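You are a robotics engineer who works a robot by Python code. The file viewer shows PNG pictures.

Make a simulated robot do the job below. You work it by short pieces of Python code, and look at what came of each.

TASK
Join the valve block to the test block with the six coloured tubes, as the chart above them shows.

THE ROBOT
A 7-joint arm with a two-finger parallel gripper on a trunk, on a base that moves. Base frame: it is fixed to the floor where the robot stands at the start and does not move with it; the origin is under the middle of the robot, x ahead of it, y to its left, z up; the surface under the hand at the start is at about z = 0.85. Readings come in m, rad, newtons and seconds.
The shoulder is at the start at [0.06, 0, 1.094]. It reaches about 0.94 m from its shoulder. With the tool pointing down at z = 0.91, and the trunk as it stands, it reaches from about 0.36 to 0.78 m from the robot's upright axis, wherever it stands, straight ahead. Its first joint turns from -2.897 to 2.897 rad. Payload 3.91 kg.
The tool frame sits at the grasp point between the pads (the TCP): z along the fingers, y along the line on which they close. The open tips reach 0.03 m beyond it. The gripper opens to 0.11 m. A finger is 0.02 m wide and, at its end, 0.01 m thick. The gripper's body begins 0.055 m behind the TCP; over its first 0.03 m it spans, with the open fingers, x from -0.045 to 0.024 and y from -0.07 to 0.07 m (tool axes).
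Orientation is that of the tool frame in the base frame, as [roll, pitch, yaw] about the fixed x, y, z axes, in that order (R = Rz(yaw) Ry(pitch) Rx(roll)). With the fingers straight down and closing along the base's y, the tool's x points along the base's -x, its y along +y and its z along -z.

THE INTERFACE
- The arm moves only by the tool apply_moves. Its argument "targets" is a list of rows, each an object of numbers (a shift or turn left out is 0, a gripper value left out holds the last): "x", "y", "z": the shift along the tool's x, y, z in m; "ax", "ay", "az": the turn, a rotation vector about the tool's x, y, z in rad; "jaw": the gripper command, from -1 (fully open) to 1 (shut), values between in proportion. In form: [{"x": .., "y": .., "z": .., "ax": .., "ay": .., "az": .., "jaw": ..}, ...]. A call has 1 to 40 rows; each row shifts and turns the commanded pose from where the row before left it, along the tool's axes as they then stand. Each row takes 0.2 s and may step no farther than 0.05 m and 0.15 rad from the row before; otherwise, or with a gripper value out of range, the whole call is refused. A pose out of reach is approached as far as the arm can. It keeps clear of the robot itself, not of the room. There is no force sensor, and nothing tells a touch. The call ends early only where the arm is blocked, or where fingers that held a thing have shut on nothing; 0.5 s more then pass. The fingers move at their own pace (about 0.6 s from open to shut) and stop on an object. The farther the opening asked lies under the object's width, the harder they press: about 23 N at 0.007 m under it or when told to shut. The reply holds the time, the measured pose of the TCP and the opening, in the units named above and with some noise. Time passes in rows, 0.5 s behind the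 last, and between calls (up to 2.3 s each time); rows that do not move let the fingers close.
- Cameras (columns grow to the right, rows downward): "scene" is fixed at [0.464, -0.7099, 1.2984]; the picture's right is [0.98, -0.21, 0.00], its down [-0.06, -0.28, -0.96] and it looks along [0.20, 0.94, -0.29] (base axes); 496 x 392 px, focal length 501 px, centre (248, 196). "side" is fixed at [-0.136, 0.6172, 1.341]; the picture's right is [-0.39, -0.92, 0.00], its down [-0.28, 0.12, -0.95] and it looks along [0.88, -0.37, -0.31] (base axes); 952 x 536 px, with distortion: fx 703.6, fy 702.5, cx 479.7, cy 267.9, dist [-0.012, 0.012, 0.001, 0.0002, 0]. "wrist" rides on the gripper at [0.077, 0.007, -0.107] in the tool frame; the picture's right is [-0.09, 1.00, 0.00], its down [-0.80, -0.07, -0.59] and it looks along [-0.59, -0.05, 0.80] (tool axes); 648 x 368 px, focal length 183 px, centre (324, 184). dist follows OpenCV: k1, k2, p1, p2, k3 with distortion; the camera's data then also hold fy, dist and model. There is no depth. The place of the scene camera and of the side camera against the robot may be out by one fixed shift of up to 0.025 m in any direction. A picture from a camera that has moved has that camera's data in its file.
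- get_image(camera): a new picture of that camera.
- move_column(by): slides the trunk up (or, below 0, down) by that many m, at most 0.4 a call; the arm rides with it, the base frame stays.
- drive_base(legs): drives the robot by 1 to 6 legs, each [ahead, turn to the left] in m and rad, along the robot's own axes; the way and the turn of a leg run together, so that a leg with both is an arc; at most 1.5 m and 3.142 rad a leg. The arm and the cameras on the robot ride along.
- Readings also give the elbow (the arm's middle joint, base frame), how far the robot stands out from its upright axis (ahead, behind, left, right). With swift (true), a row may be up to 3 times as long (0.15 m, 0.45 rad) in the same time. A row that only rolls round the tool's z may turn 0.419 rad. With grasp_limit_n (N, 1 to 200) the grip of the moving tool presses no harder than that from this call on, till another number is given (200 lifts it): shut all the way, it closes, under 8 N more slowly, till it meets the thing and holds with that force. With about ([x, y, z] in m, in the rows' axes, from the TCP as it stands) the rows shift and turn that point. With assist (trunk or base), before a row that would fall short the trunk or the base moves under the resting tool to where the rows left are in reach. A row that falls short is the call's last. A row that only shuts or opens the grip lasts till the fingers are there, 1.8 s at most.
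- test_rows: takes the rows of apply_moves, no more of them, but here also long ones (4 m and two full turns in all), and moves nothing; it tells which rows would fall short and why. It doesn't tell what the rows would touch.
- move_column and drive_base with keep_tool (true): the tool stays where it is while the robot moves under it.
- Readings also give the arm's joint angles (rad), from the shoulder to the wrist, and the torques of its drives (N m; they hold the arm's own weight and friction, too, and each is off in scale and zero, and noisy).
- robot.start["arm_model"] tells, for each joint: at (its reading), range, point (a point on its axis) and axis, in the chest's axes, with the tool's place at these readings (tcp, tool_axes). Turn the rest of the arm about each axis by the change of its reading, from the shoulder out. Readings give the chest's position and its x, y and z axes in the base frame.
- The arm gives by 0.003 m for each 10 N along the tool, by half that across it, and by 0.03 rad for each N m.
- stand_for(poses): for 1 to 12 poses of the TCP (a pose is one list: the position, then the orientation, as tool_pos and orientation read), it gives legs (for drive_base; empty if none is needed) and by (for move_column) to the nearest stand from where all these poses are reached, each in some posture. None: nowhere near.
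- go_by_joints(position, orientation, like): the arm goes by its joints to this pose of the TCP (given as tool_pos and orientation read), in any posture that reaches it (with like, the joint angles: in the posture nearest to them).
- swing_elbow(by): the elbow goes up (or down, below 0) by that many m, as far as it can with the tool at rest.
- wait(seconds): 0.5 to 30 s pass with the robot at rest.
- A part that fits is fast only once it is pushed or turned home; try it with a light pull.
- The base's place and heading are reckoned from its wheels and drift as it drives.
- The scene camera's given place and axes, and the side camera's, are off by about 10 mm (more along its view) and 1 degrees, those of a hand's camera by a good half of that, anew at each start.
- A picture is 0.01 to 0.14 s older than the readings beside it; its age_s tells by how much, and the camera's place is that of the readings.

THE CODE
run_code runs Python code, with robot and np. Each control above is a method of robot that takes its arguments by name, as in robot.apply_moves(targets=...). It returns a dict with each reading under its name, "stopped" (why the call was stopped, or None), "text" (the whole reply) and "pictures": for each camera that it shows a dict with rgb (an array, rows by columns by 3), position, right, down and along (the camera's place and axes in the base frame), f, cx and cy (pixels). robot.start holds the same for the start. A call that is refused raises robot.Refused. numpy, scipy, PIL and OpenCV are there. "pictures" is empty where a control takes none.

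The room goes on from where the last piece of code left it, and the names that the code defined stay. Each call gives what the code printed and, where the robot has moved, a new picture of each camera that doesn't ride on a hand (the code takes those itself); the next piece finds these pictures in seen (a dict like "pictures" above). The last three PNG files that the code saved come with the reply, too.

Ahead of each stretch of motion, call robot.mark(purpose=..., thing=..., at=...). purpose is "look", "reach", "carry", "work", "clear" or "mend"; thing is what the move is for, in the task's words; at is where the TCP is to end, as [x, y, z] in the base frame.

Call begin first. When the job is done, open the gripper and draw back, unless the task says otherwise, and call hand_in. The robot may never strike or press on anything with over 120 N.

Request:
begin()

```text
The code runs in /workdir/runs/start0.
t: 0.0
tool_pos: [0.4862, 0.0232, 1.2284]
orientation: [3.141, 0.0, 3.141]
width: 0.1097
joint angles: [-0.009, 0.101, 0.051, 1.674, -0.005, 1.367, 0.061]
joint torques: [0.4, -11.52, 0.13, -8.5, -0.08, -0.08, 0.03]
elbow: [0.1359, 0.0039, 1.4688]
trunk travel left (down, up): [-0.539, 0.071]
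robot x, y, heading: [-0.0004, 0.0004, 0.003]
stands out: [0.531, 0.25, 0.258, 0.258]
chest position: [0.0011, -0.0004, 1.0931]
chest axes: [[1.0, 0.0, 0.0], [0.0, 1.0, -0.0001], [0.0, 0.0001, 1.0]]
at 0 s; pictures: scene, side
```

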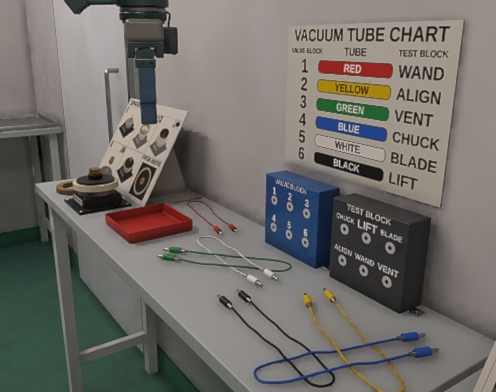

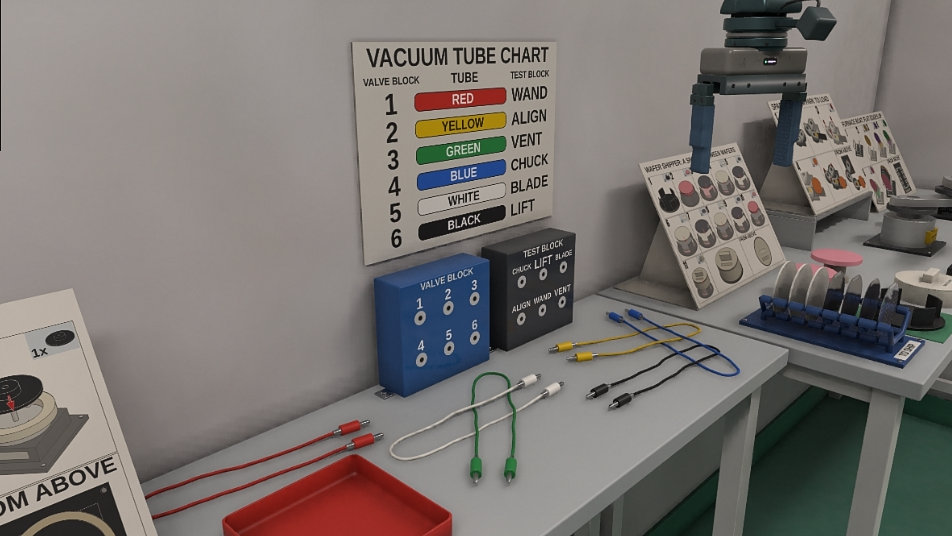

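```python
import cv2, json
from PIL import Image
print(robot.start.keys())
print(robot.start['arm_model'])
print([m for m in dir(robot) if not m.startswith('_')])
P0={}
for c in ['scene','side','wrist']:
    r=robot.get_image(camera=c)
    P0[c]=r['pictures'][c]
    print(c,{k:v for k,v in P0[c].items() if k!='rgb'})
print(r['text'])
def save(name,rgb,s=1,box=None):
    im=Image.fromarray(np.asarray(rgb).astype(np.uint8))
    if box: im=im.crop(box)
    if s!=1: im=im.resize((int(im.width*s),int(im.height*s)),Image.BICUBIC)
    im.save(name)
save('a.png',P0['scene']['rgb'],3)
save('b.png',P0['side']['rgb'],2)
save('c.png',P0['wrist']['rgb'],2.5)
```

```text
dict_keys(['stopped', 'text', 't', 'tool_pos', 'orientation', 'width', 'joint angles', 'joint torques', 'elbow', 'trunk travel left (down, up)', 'robot x, y, heading', 'stands out', 'chest position', 'chest axes', 'pictures', 'arm_model'])
{'at': [-0.00838, 0.10193, 0.05131, 1.6736, -0.00541, 1.36624, 0.06056], 'range': [[-2.86234, 2.86234], [-1.46608, 2.05949], [-2.56563, 2.56563], [0.03491, 2.56563], [-2.86234, 2.86234], [-2.00713, 2.00713], [-3.00197, 3.00197]], 'point': [[0.06, -0.0001, -0.1599], [0.06, -0.0001, 0.0001], [0.0716, 0.0, 0.1135], [0.1362, 0.0025, 0.3743], [0.2533, 0.0094, 0.3885], [0.4859, 0.0235, 0.3402], [0.4859, 0.0235, 0.2702]], 'axis': [[0.0, 0.0001, -1.0], [-0.0084, 1.0, 0.0001], [0.1017, 0.0008, 0.9948], [-0.0594, 0.9982, 0.0053], [0.9774, 0.0592, -0.2031], [-0.0605, 0.9982, 0.0001], [0.0001, 0.0001, -1.0]], 'slides': [False, False, False, False, False, False, False], 'tcp': [0.4859, 0.0235, 0.1352], 'tool_axes': [[-1.0, 0.0, -0.0001], [0.0, 1.0, 0.0001], [0.0001, 0.0001, -1.0]]}
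['Refused', 'start']
scene {'position': array([ 0.464 , -0.7099,  1.2984]), 'right': array([ 0.978 , -0.2085,  0.    ]), 'down': array([-0.0605, -0.2837, -0.957 ]), 'along': array([ 0.1995,  0.936 , -0.29  ]), 'f': 500.7, 'cx': 248.0, 'cy': 196.0, 'age_s': 0.035}
side {'position': array([-0.136 ,  0.6172,  1.341 ]), 'right': array([-0.3937, -0.9192,  0.    ]), 'down': array([-0.2811,  0.1204, -0.9521]), 'along': array([ 0.8752, -0.3749, -0.3058]), 'f': 703.6, 'cx': 479.7, 'cy': 267.9, 'fy': 702.5, 'dist': array([-0.012 ,  0.012 ,  0.001 ,  0.0002,  0.    ]), 'model': 'radial', 'age_s': 0.026}
wrist {'position': array([0.4084, 0.0295, 1.3353]), 'right': array([ 8.650e-02,  9.962e-01, -7.000e-04]), 'down': array([ 0.8018, -0.0691,  0.5936]), 'along': array([ 0.5913, -0.0519, -0.8048]), 'f': 182.9, 'cx': 324.0, 'cy': 184.0, 'age_s': 0.032}
taken
at 0 s; pictures: a.png, b.png, c.png
```

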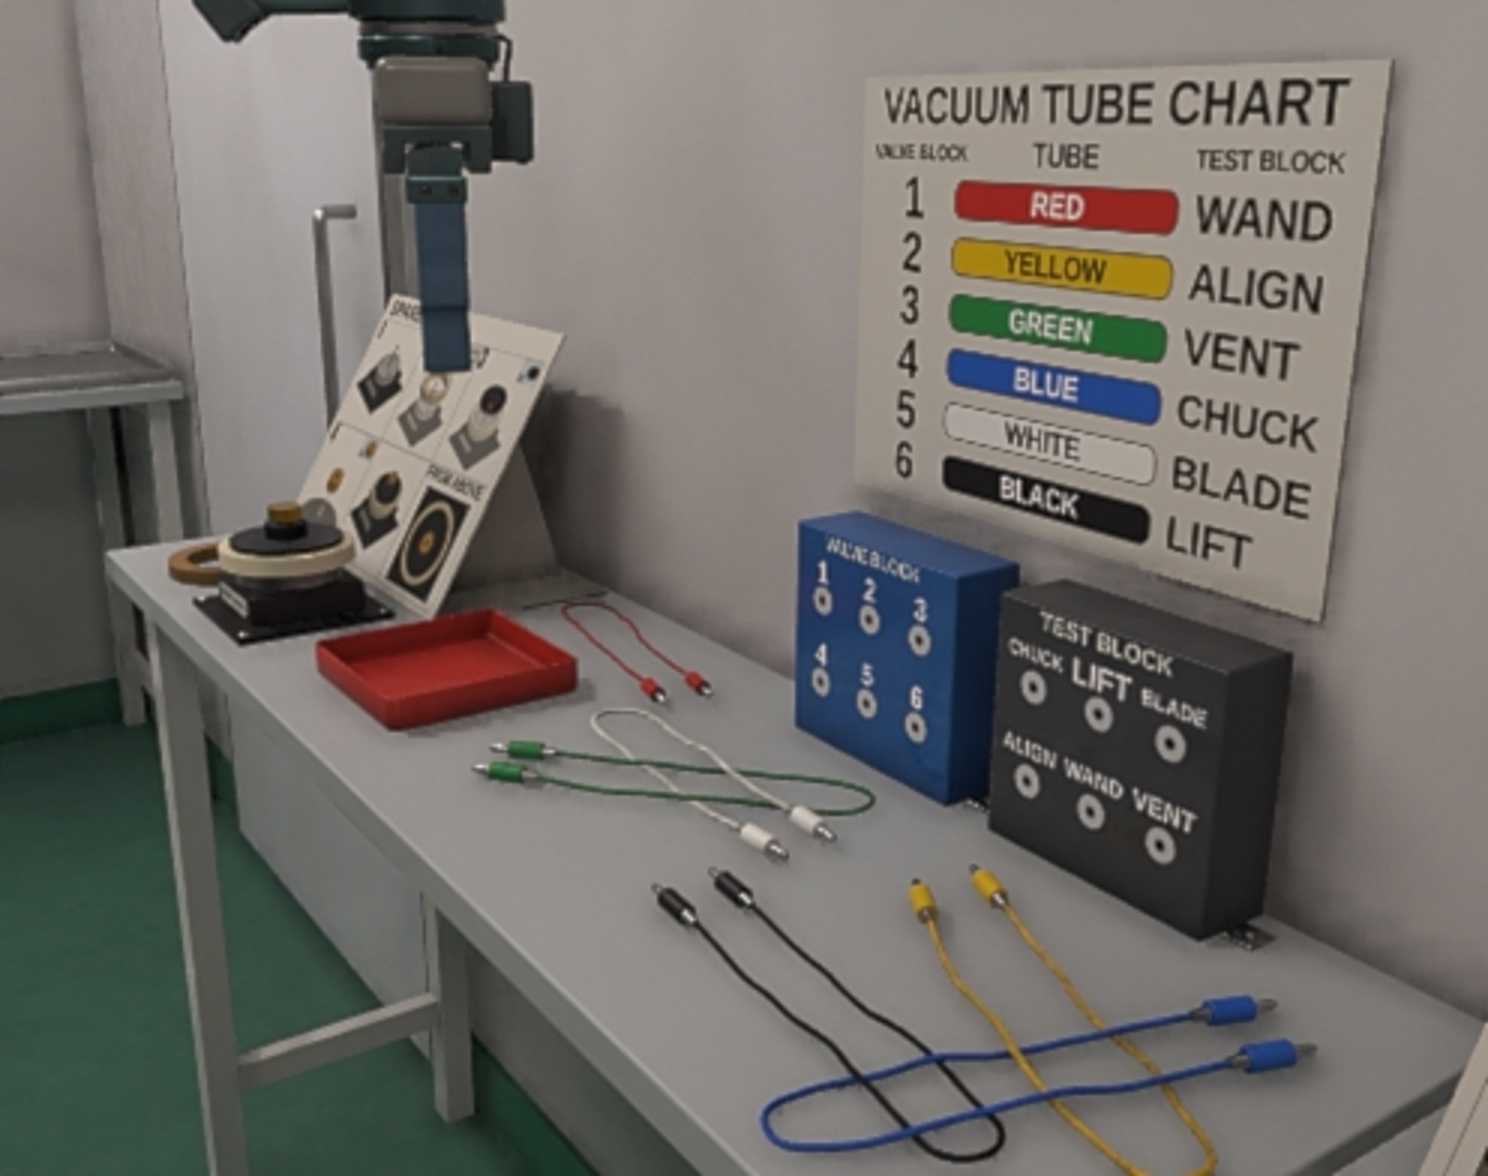

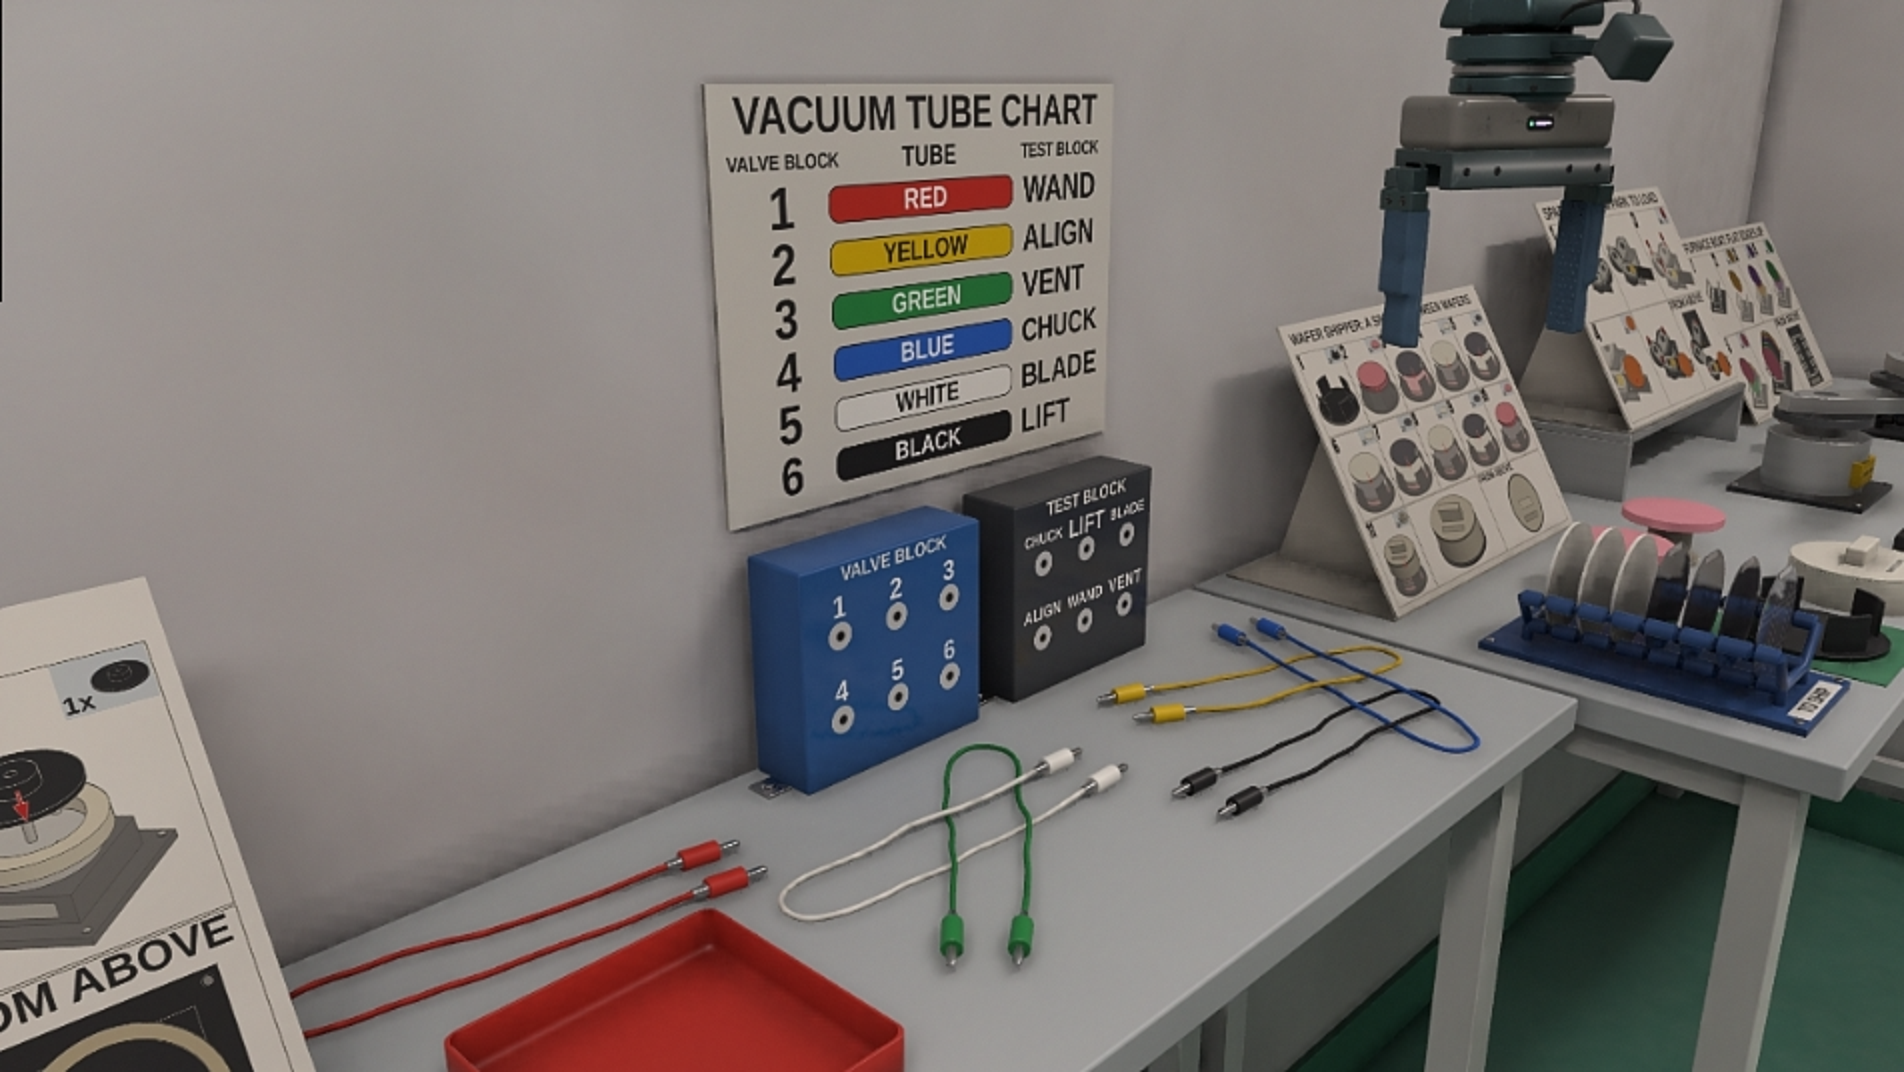

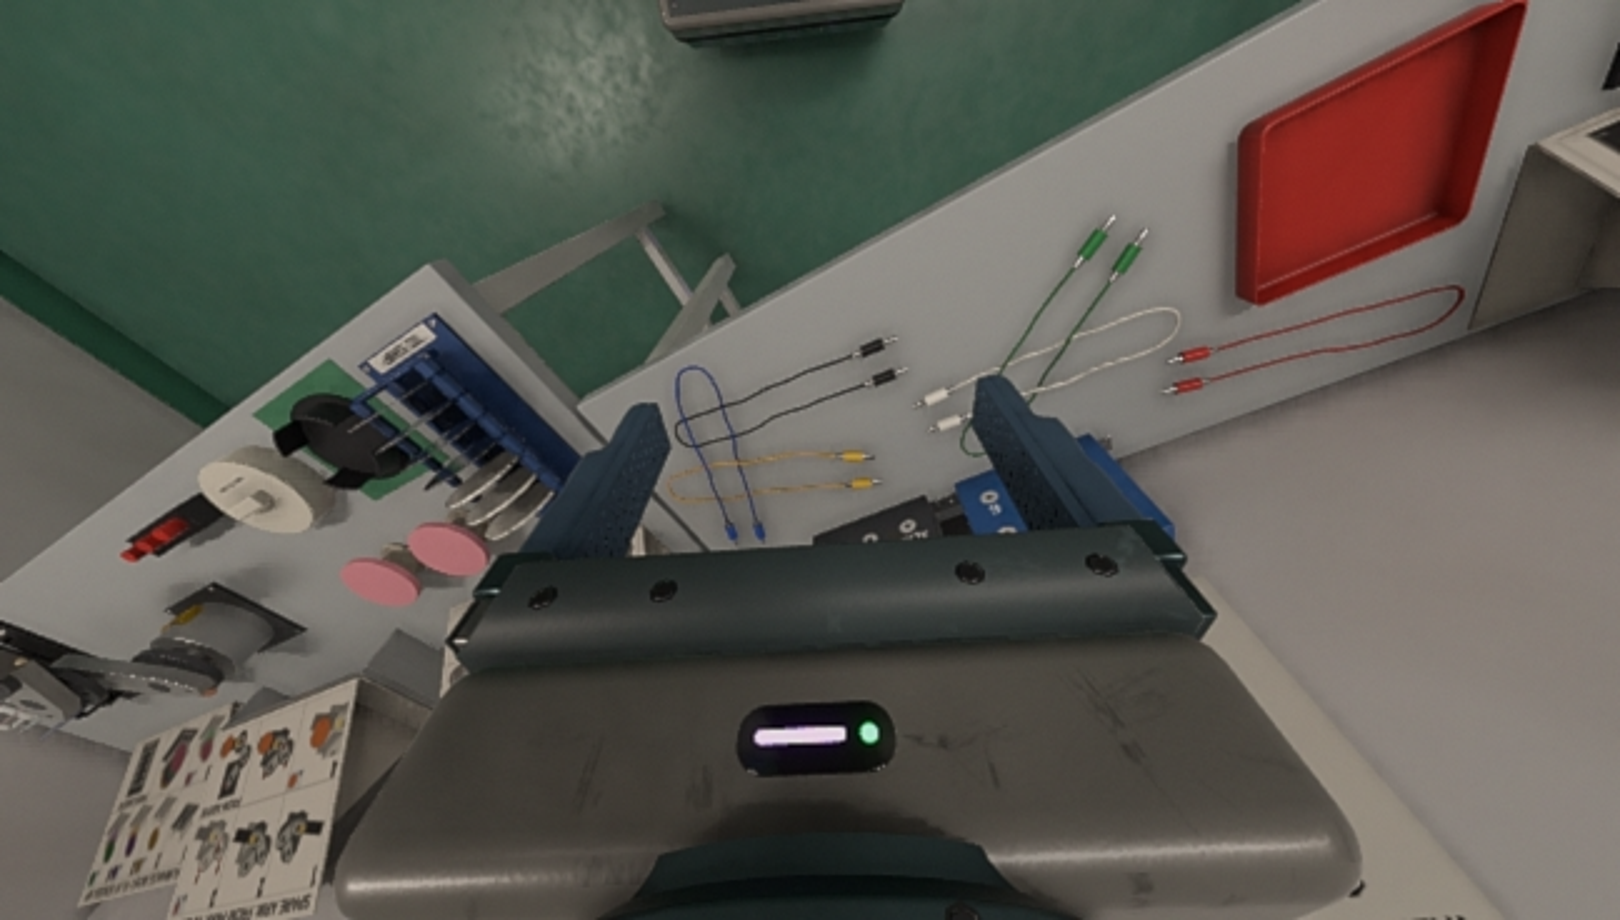

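```python
def grab(c,n=6):
    ims=[]; 
    for i in range(n):
        r=robot.get_image(camera=c); p=r['pictures'][c]; ims.append(p)
    out=dict(ims[-1]); out['rgb']=np.mean([np.asarray(p['rgb'],float) for p in ims],0)
    for k in ['position','right','down','along']:
        out[k]=np.mean([p[k] for p in ims],0)
    out['all']=ims
    return out
import time
t0=time.time()
A0={c:grab(c,10) for c in ['scene','side','wrist']}
print(time.time()-t0)
print(robot.get_image(camera='wrist').keys())
print(np.std([p['position'] for p in A0['wrist']['all']],0), np.std([p['along'] for p in A0['wrist']['all']],0))
def zoom(name,rgb,box,s,grid=10,gamma=1.0,pts=None):
    from PIL import ImageDraw
    a=np.clip(np.asarray(rgb,float),0,255)
    if gamma!=1: a=255*(a/255)**gamma
    im=Image.fromarray(a.astype(np.uint8)).crop(box)
    im=im.resize((int(im.width*s),int(im.height*s)),Image.BICUBIC)
    d=ImageDraw.Draw(im)
    if grid:
        for x in range((box[0]//grid+1)*grid,box[2],grid):
            X=(x-box[0]+0.5)*s; d.line([(X,0),(X,6)],fill=(255,255,0)); d.text((X+2,6),str(x),fill=(255,255,0))
        for y in range((box[1]//grid+1)*grid,box[3],grid):
            Y=(y-box[1]+0.5)*s; d.line([(0,Y),(6,Y)],fill=(255,255,0)); d.text((8,Y-5),str(y),fill=(255,255,0))
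    if pts is not None:
        for p in pts:
            X=(p[0]-box[0]+0.5)*s;Y=(p[1]-box[1]+0.5)*s
            d.line([(X-4,Y),(X+4,Y)],fill=(255,0,255)); d.line([(X,Y-4),(X,Y+4)],fill=(255,0,255))
    if name: im.save(name)
    return im
zoom('a.png',A0['side']['rgb'],(360,220,600,410),6,20)
zoom('b.png',A0['scene']['rgb'],(255,160,445,330),7,20)
zoom('c.png',A0['side']['rgb'],(320,300,680,500),5,20)
```

```text
11.333740472793579
dict_keys(['stopped', 'text', 'taken', 'pictures'])
[0.0000000e+00 6.9388939e-18 0.0000000e+00] [1.11022302e-16 0.00000000e+00 0.00000000e+00]
at 0 s; pictures: a.png, b.png, c.png
```

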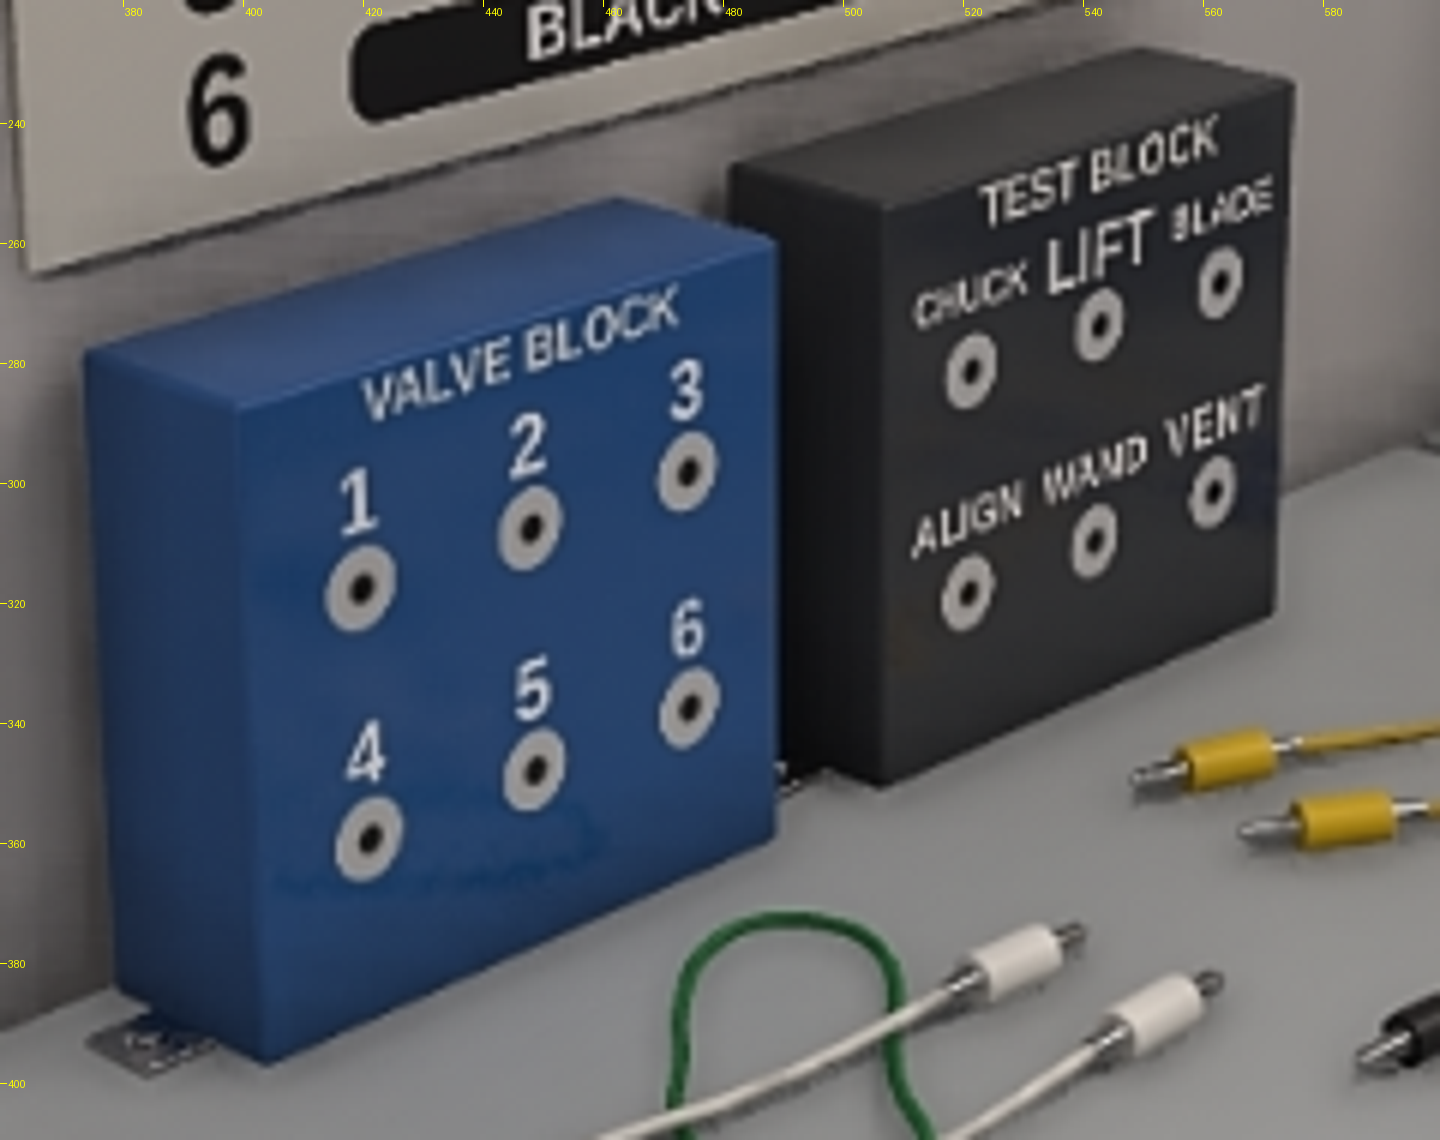

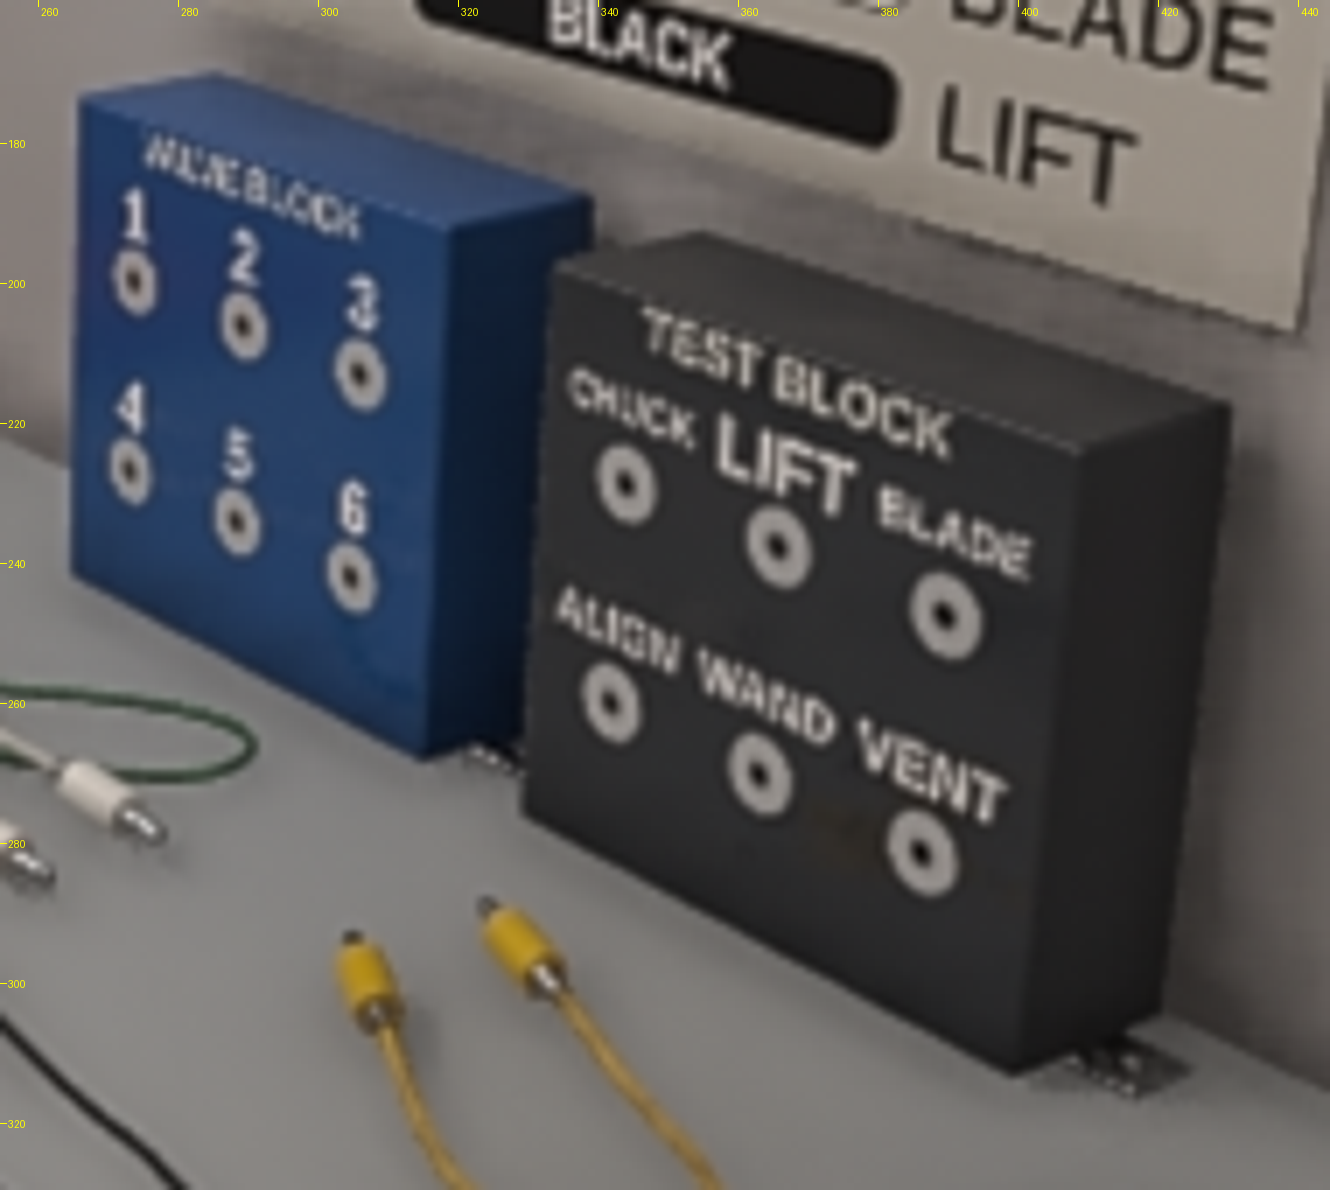

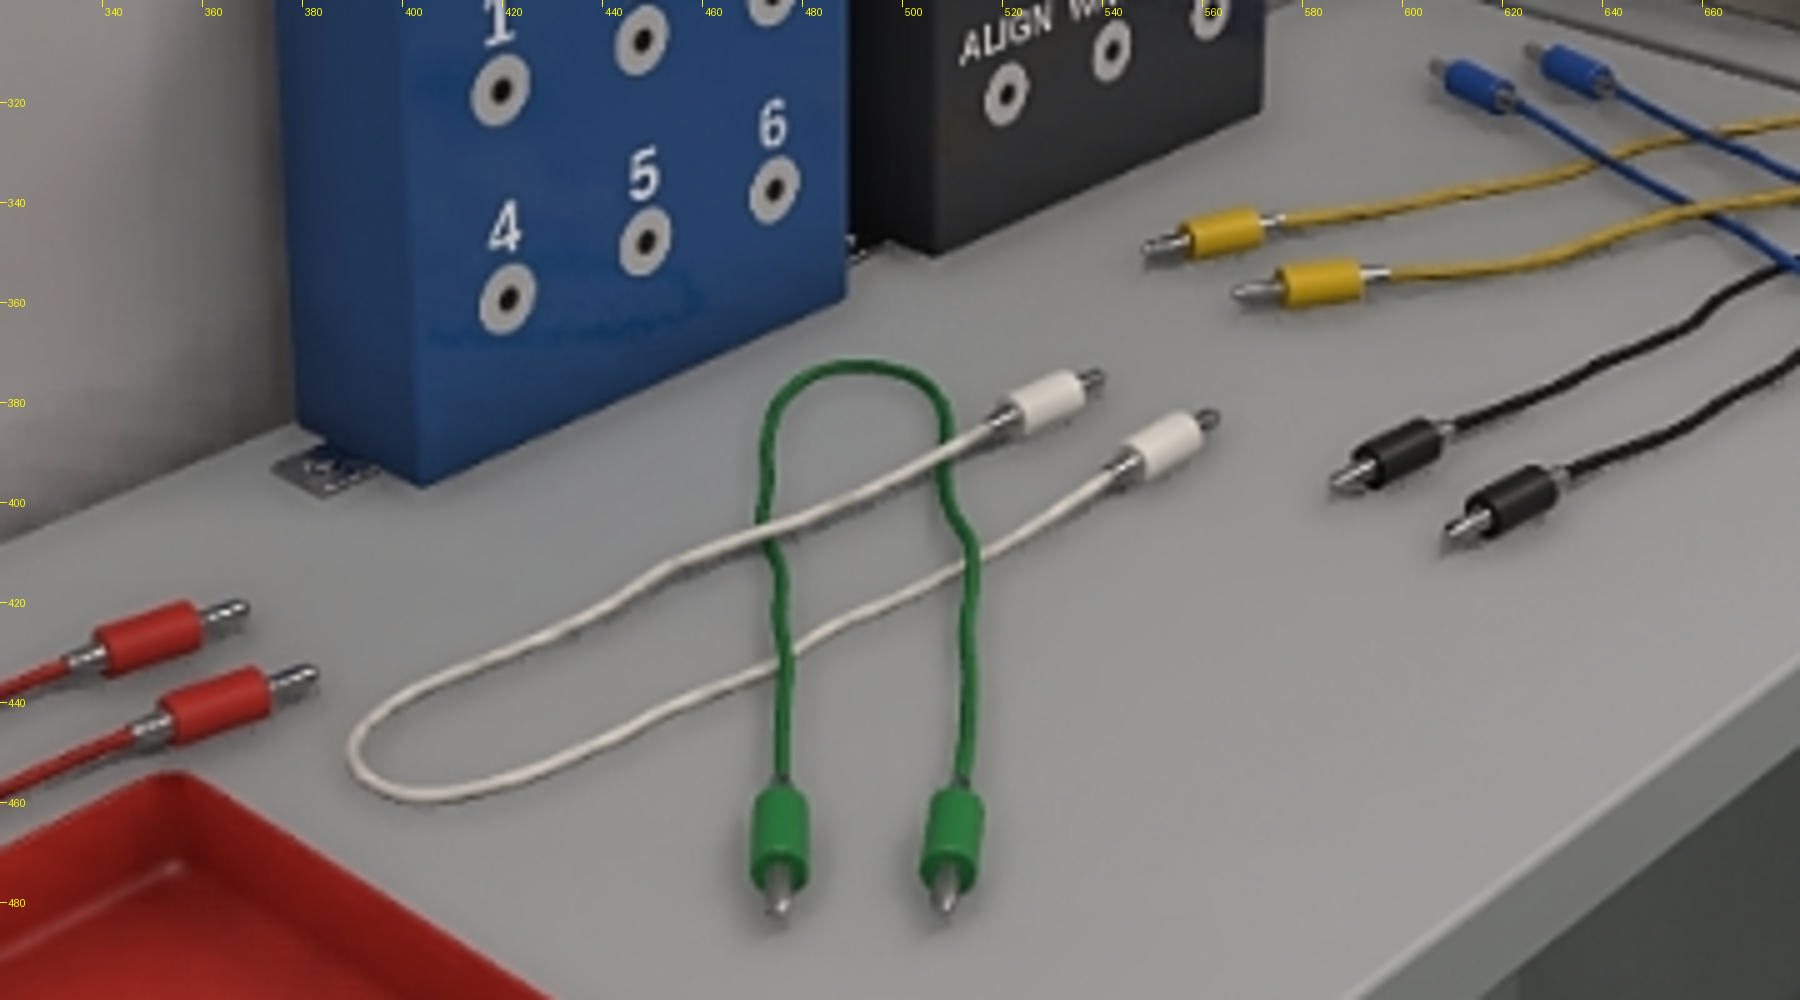

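```python
zoom('a.png',A0['side']['rgb'],(580,295,760,415),9,20)
zoom('b.png',A0['scene']['rgb'],(200,275,450,392),7,20)
zoom('c.png',A0['wrist']['rgb'],(255,70,505,230),7,20)
```

```text
at 0 s; pictures: a.png, b.png, c.png
```

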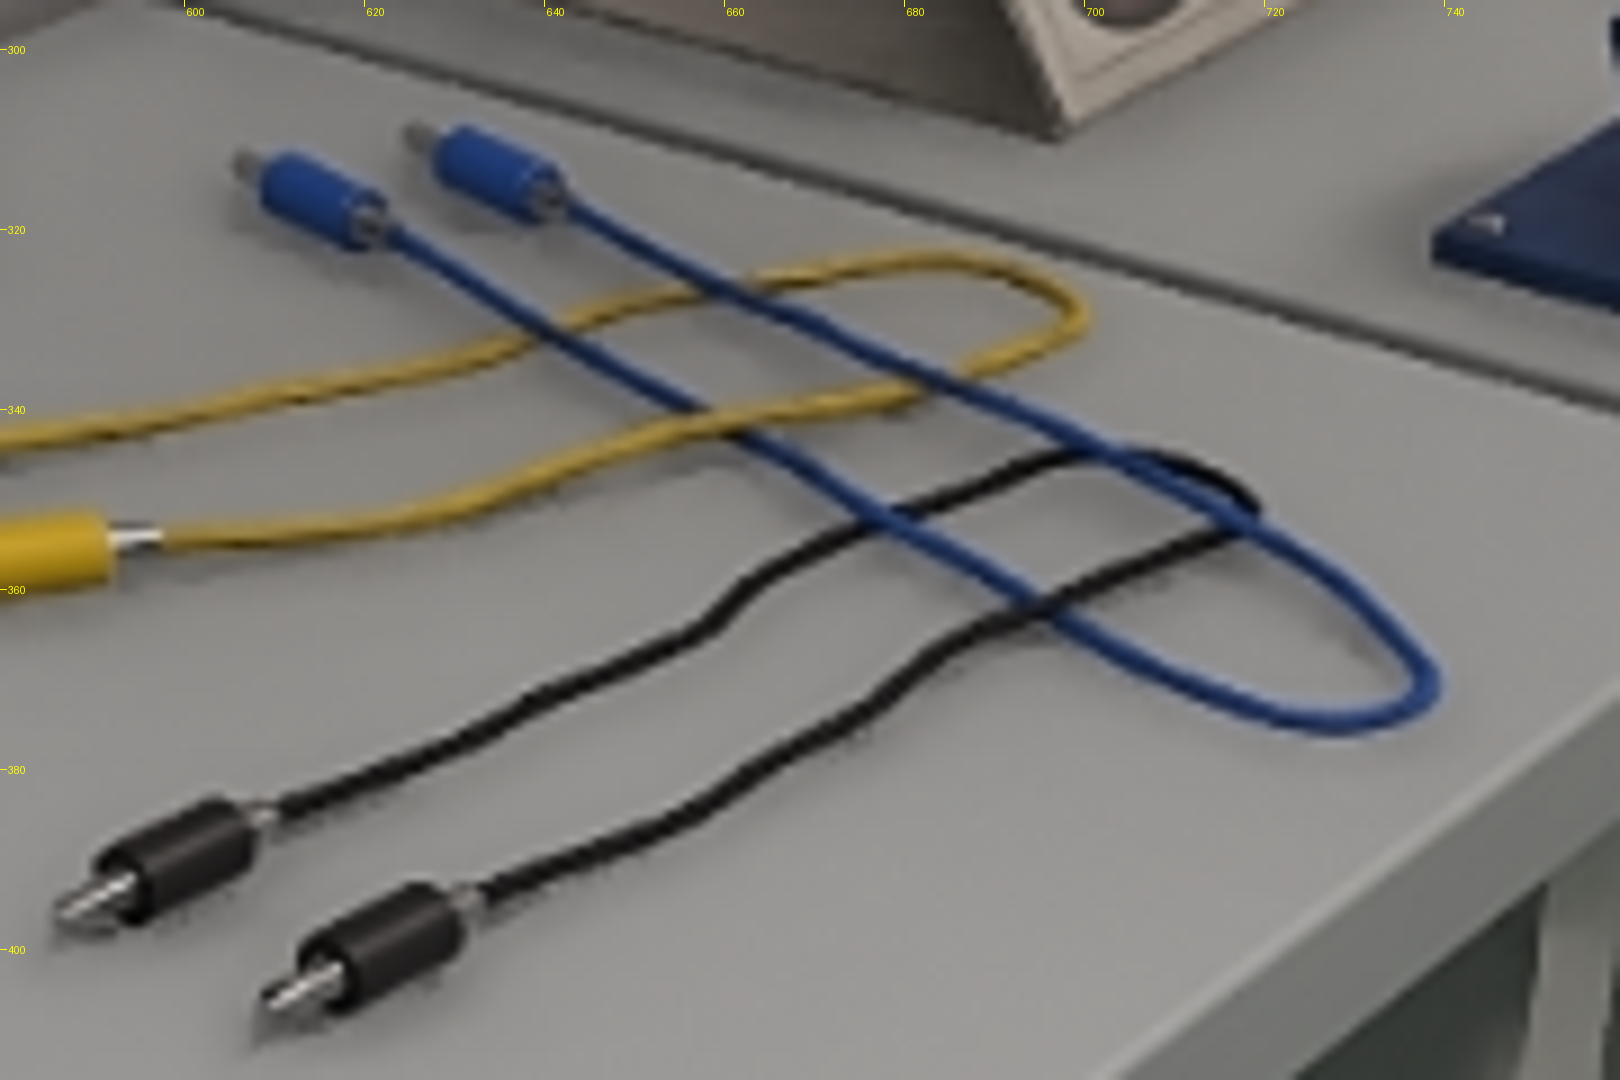

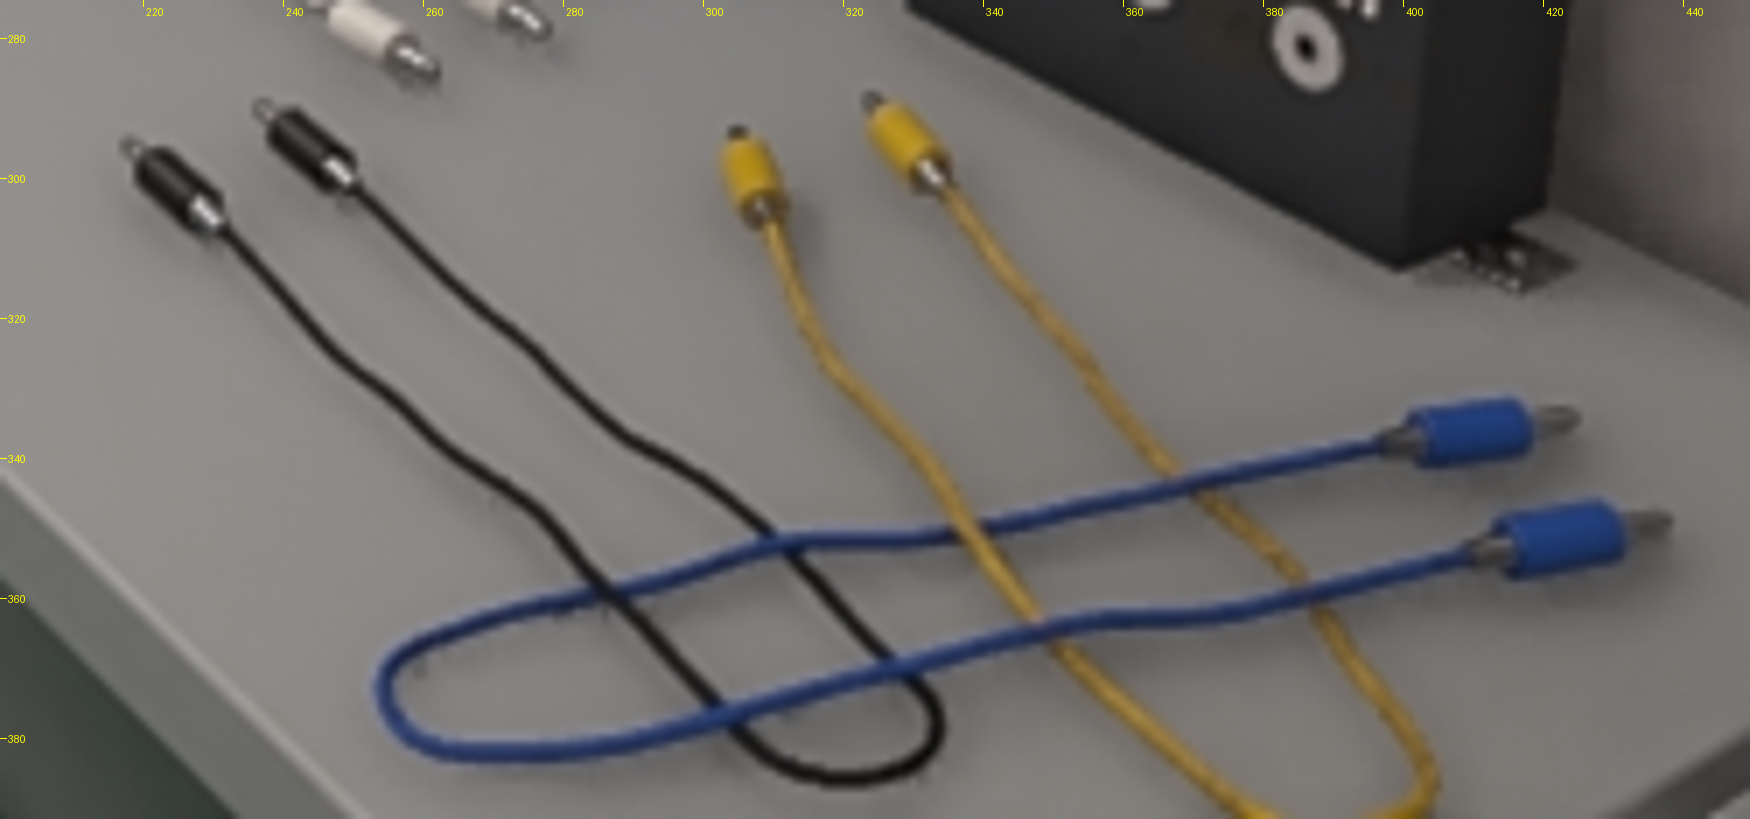

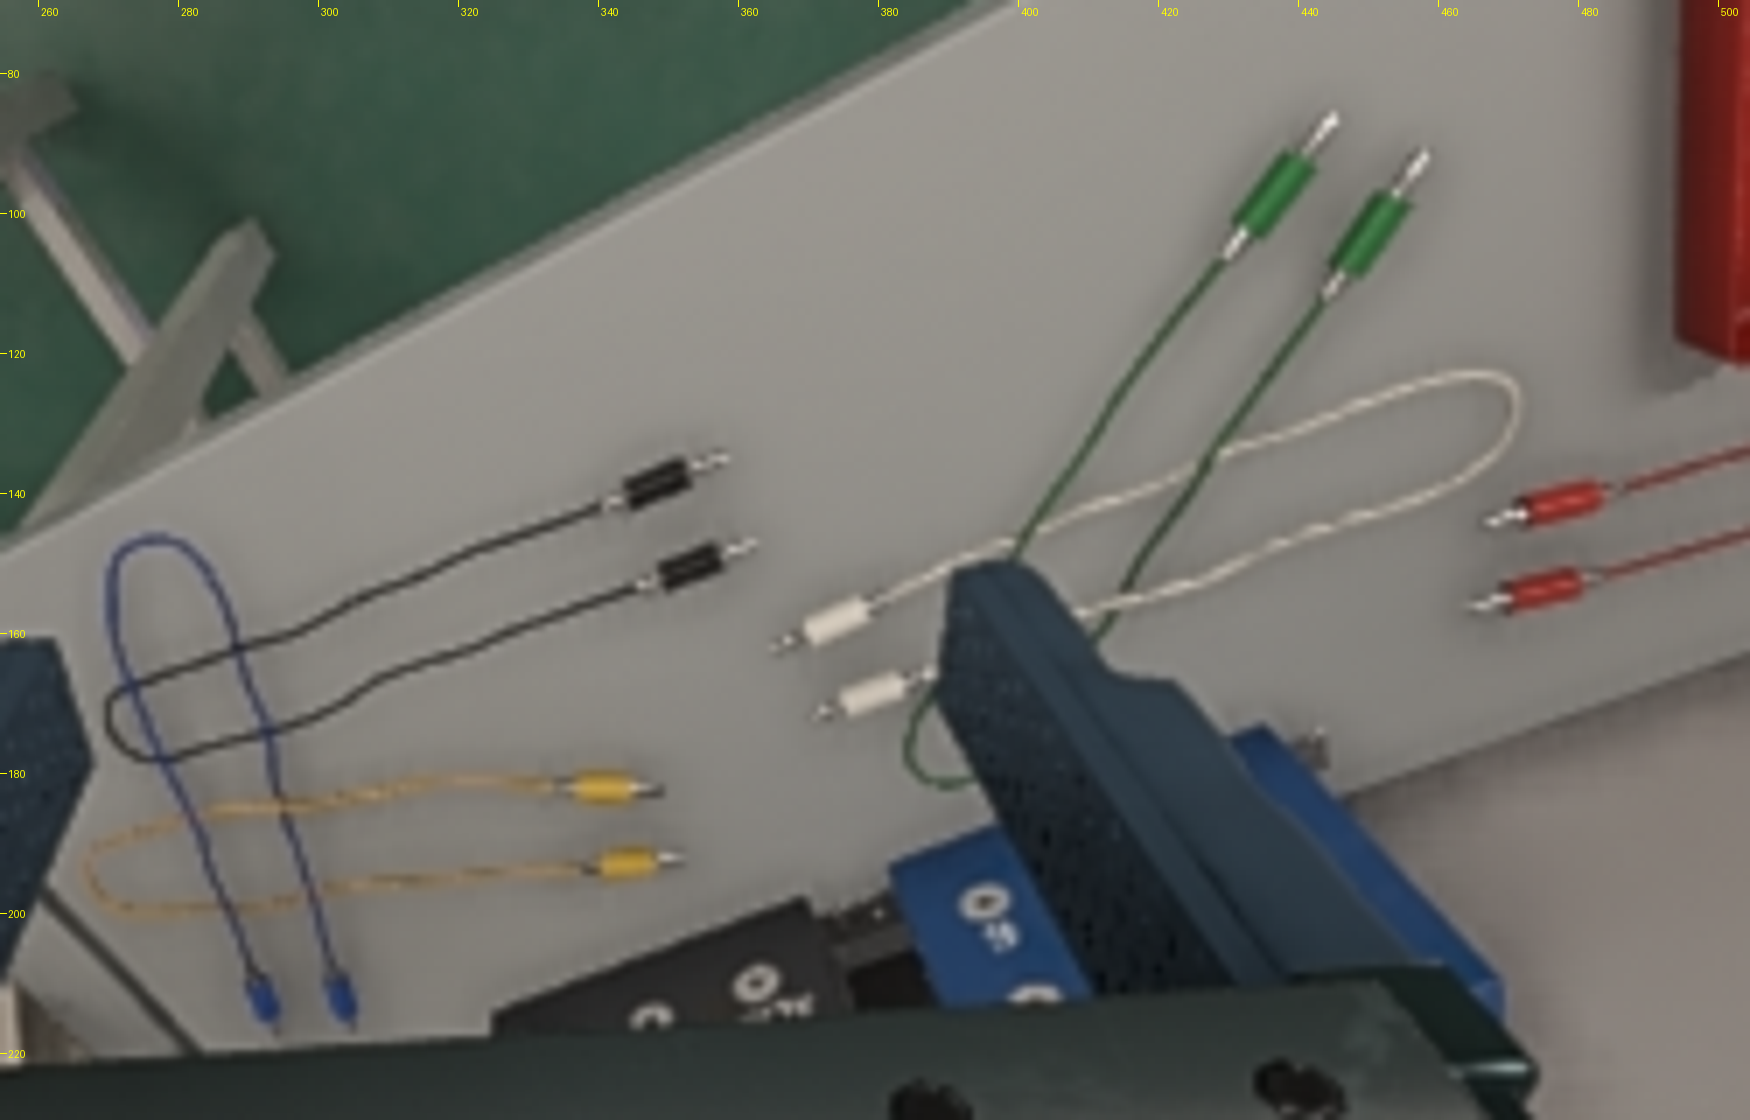

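```python
from scipy.spatial.transform import Rotation as Rot
from scipy.optimize import least_squares
from scipy import ndimage as ndi
np.set_printoptions(precision=4,suppress=True,linewidth=160)
def camof(p):
    R=np.array([p['right'],p['down'],p['along']],float)
    U,S,Vt=np.linalg.svd(R); R=U@Vt
    return dict(C=np.array(p['position'],float),R=R,fx=p['f'],fy=p.get('fy',p['f']),cx=p['cx']-0.5,cy=p['cy']-0.5,dist=np.array(p.get('dist',np.zeros(5)),float))
def proj(c,X):
    X=np.asarray(X,float); Y=(X-c['C'])@c['R'].T
    x=Y[...,0]/Y[...,2]; y=Y[...,1]/Y[...,2]
    k1,k2,p1,p2,k3=c['dist']; r2=x*x+y*y; g=1+k1*r2+k2*r2*r2
    xd=x*g+2*p1*x*y+p2*(r2+2*x*x); yd=y*g+p1*(r2+2*y*y)+2*p2*x*y
    return np.stack([c['fx']*xd+c['cx'],c['fy']*yd+c['cy']],-1)
def ray(c,uv):
    uv=np.asarray(uv,float); xd=(uv[...,0]-c['cx'])/c['fx']; yd=(uv[...,1]-c['cy'])/c['fy']
    k1,k2,p1,p2,k3=c['dist']; x=xd.copy(); y=yd.copy()
    for i in range(5):
        r2=x*x+y*y; g=1+k1*r2+k2*r2*r2
        x,y=(xd-2*p1*x*y-p2*(r2+2*x*x))/g,(yd-p1*(r2+2*y*y)-2*p2*x*y)/g
    d=np.stack([x,y,np.ones_like(x)],-1)@c['R']
    return d/np.linalg.norm(d,axis=-1,keepdims=True)
def tri(obs):
    A=np.zeros((3,3));b=np.zeros(3)
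    for c,uv in obs:
        d=ray(c,uv);M=np.eye(3)-np.outer(d,d);A+=M;b+=M@c['C']
    X=np.linalg.solve(A,b)
    X=least_squares(lambda X:np.concatenate([proj(c,X)-uv for c,uv in obs]),X).x
    return X,np.concatenate([proj(c,X)-uv for c,uv in obs])
def onz(c,uv,z):
    d=ray(c,uv); return c['C']+d*((z-c['C'][2])/d[...,2])[...,None]
C0={k:camof(A0[k]) for k in A0}
def ringfit(rgb,uv,a,b,ret=False):
    # fit blurred elliptical ring: outer ellipse and dark centre
    g=np.asarray(rgb,float)[...,0]
    Rr=int(max(a,b)+3)
    x0,y0=int(round(uv[0])),int(round(uv[1]))
    ys,xs=np.mgrid[y0-Rr:y0+Rr+1,x0-Rr:x0+Rr+1]; I=g[ys,xs]
    from scipy.special import erf
    def rho(p,dx=0,dy=0):
        u=xs-p[0]-dx;v=ys-p[1]-dy
        U=u/p[2]+p[4]*v/p[3];V=v/p[3]; r=np.sqrt(U*U+V*V)+1e-9
        gx=U/p[2]/r; gy=(U*p[4]/p[3]+V/p[3])/r
        return r,np.sqrt(gx*gx+gy*gy)+1e-9
    def mod(p):
        r,gr=rho(p); o=0.5*(1+erf((1-r)/gr/p[5]))
        r,gr=rho(p,p[10],p[11]); i=0.5*(1+erf((p[6]-r)/gr/p[5]))
        return p[7]+(p[8]-p[7])*o+(p[9]-p[8])*i
    p=np.array([uv[0],uv[1],a,b,0,0.9,0.38,40,150,5,0,0.])
    for it in range(2):
        r,gr=rho(p); w=((r-1)/gr<1.8)
        s=least_squares(lambda p:np.r_[(mod(p)-I)[w],(p[9]-8)*1.0],p,loss='soft_l1',f_scale=5); p=s.x
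    return p
names=['1','2','3','4','5','6','CHUCK','LIFT','BLADE','ALIGN','WAND','VENT']
sd=[(361,588),(531,528),(688,471),(369,838),(535,769),(689,707),(971,370),(1099,324),(1220,283),(968,593),(1094,540),(1213,492)]
sc=[(134,281),(243,326),(360,373),(130,469),(237,522),(351,577),(626,484),(778,547),(945,615),(611,703),(760,774),(922,852)]
OBS={'side':{},'scene':{},'wrist':{}}
for n,a,b in zip(names,sd,sc):
    p=ringfit(A0['side']['rgb'],(360+a[0]/6-.5,220+a[1]/6-.5),5,7)
    q=ringfit(A0['scene']['rgb'],(255+b[0]/7-.5,160+b[1]/7-.5),4,5.5)
    OBS['side'][n]=p[:2]; OBS['scene'][n]=q[:2]
    X,e=tri([(C0['side'],p[:2]),(C0['scene'],q[:2])])
    print(n,p[[0,1,2,3,6,10,11]].round(2),q[[0,1,2,3,6,10,11]].round(2),X,e.round(1))
zoom('a.png',A0['side']['rgb'],(670,0,860,190),6,20,gamma=0.7)
zoom('b.png',A0['scene']['rgb'],(55,0,205,135),8,20,gamma=0.7)
zoom('c.png',A0['scene']['rgb'],(145,190,305,320),9,20)
```

```text
1 [419.68 317.56   5.54   7.16   0.34   0.22   0.09] [273.83 199.63   2.95   4.63   0.26  -0.23   0.05] [0.748  0.3296 0.9671] [ 0.4  1.2  0.8 -1.9]
2 [447.86 307.54   5.03   6.92   0.35   0.26   0.09] [289.34 206.04   3.22   4.85   0.28  -0.18   0.05] [0.7691 0.2788 0.9668] [ 0.5  1.4  0.8 -2. ]
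3 [474.05 298.14   4.74   6.61   0.35   0.27   0.1 ] [306.05 212.94   3.53   5.     0.27  -0.22   0.02] [0.7901 0.2281 0.9666] [ 0.5  1.6  0.9 -2.1]
4 [421.07 359.25   5.35   6.99   0.34   0.2    0.13] [273.12 226.7    2.83   4.65   0.31  -0.12   0.03] [0.7475 0.3293 0.9025] [ 0.5  1.2  0.9 -1.9]
5 [448.66 347.86   4.91   6.84   0.34   0.14   0.13] [288.38 234.     3.14   4.79   0.25  -0.09   0.11] [0.7687 0.2785 0.9023] [ 0.5  1.4  0.9 -2. ]
6 [474.37 337.46   4.64   6.59   0.35   0.14   0.07] [304.71 241.91   3.33   4.96   0.24  -0.13   0.05] [0.7896 0.2279 0.9018] [ 0.6  1.5  1.  -2. ]
CHUCK [  521.36   281.3      4.1      6.23 -1229.11     0.04     0.06] [344.02 228.62   4.01   5.53   0.3   -0.1    0.03] [0.832  0.1267 0.9659] [ 0.7  2.   1.  -2.3]
LIFT [542.76 273.72   3.79   6.04   0.34   0.15   0.13] [365.75 237.59   4.41   5.74   0.31  -0.16  -0.01] [0.853  0.0759 0.9654] [ 0.8  2.2  1.  -2.3]
BLADE [  562.85   266.67     3.52     5.88 -3208.97    -0.41    -0.6 ] [389.65 247.45   4.82   6.09   0.3   -0.19   0.05] [0.8739 0.0252 0.9649] [ 0.8  2.4  1.  -2.3]
ALIGN [520.81 318.25   4.     6.24 -27.61   0.3   -0.13] [341.91 259.87   3.89   5.55   0.3   -0.14   0.06] [0.8316 0.1264 0.9013] [ 0.8  1.9  1.1 -2.2]
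WAND [  541.89   309.75     3.65     6.16 -1651.71     0.4     -0.23] [363.11 270.1    4.23   5.74   0.29  -0.19   0.12] [0.8526 0.0756 0.9008] [ 0.8  2.1  1.1 -2.2]
VENT [561.67 301.56   3.47   5.93   0.34   0.23   0.04] [386.3  281.31   4.68   6.02   0.29  -0.2    0.11] [0.8734 0.0249 0.9004] [ 0.9  2.3  1.1 -2.3]
at 0 s; pictures: a.png, b.png, c.png
```

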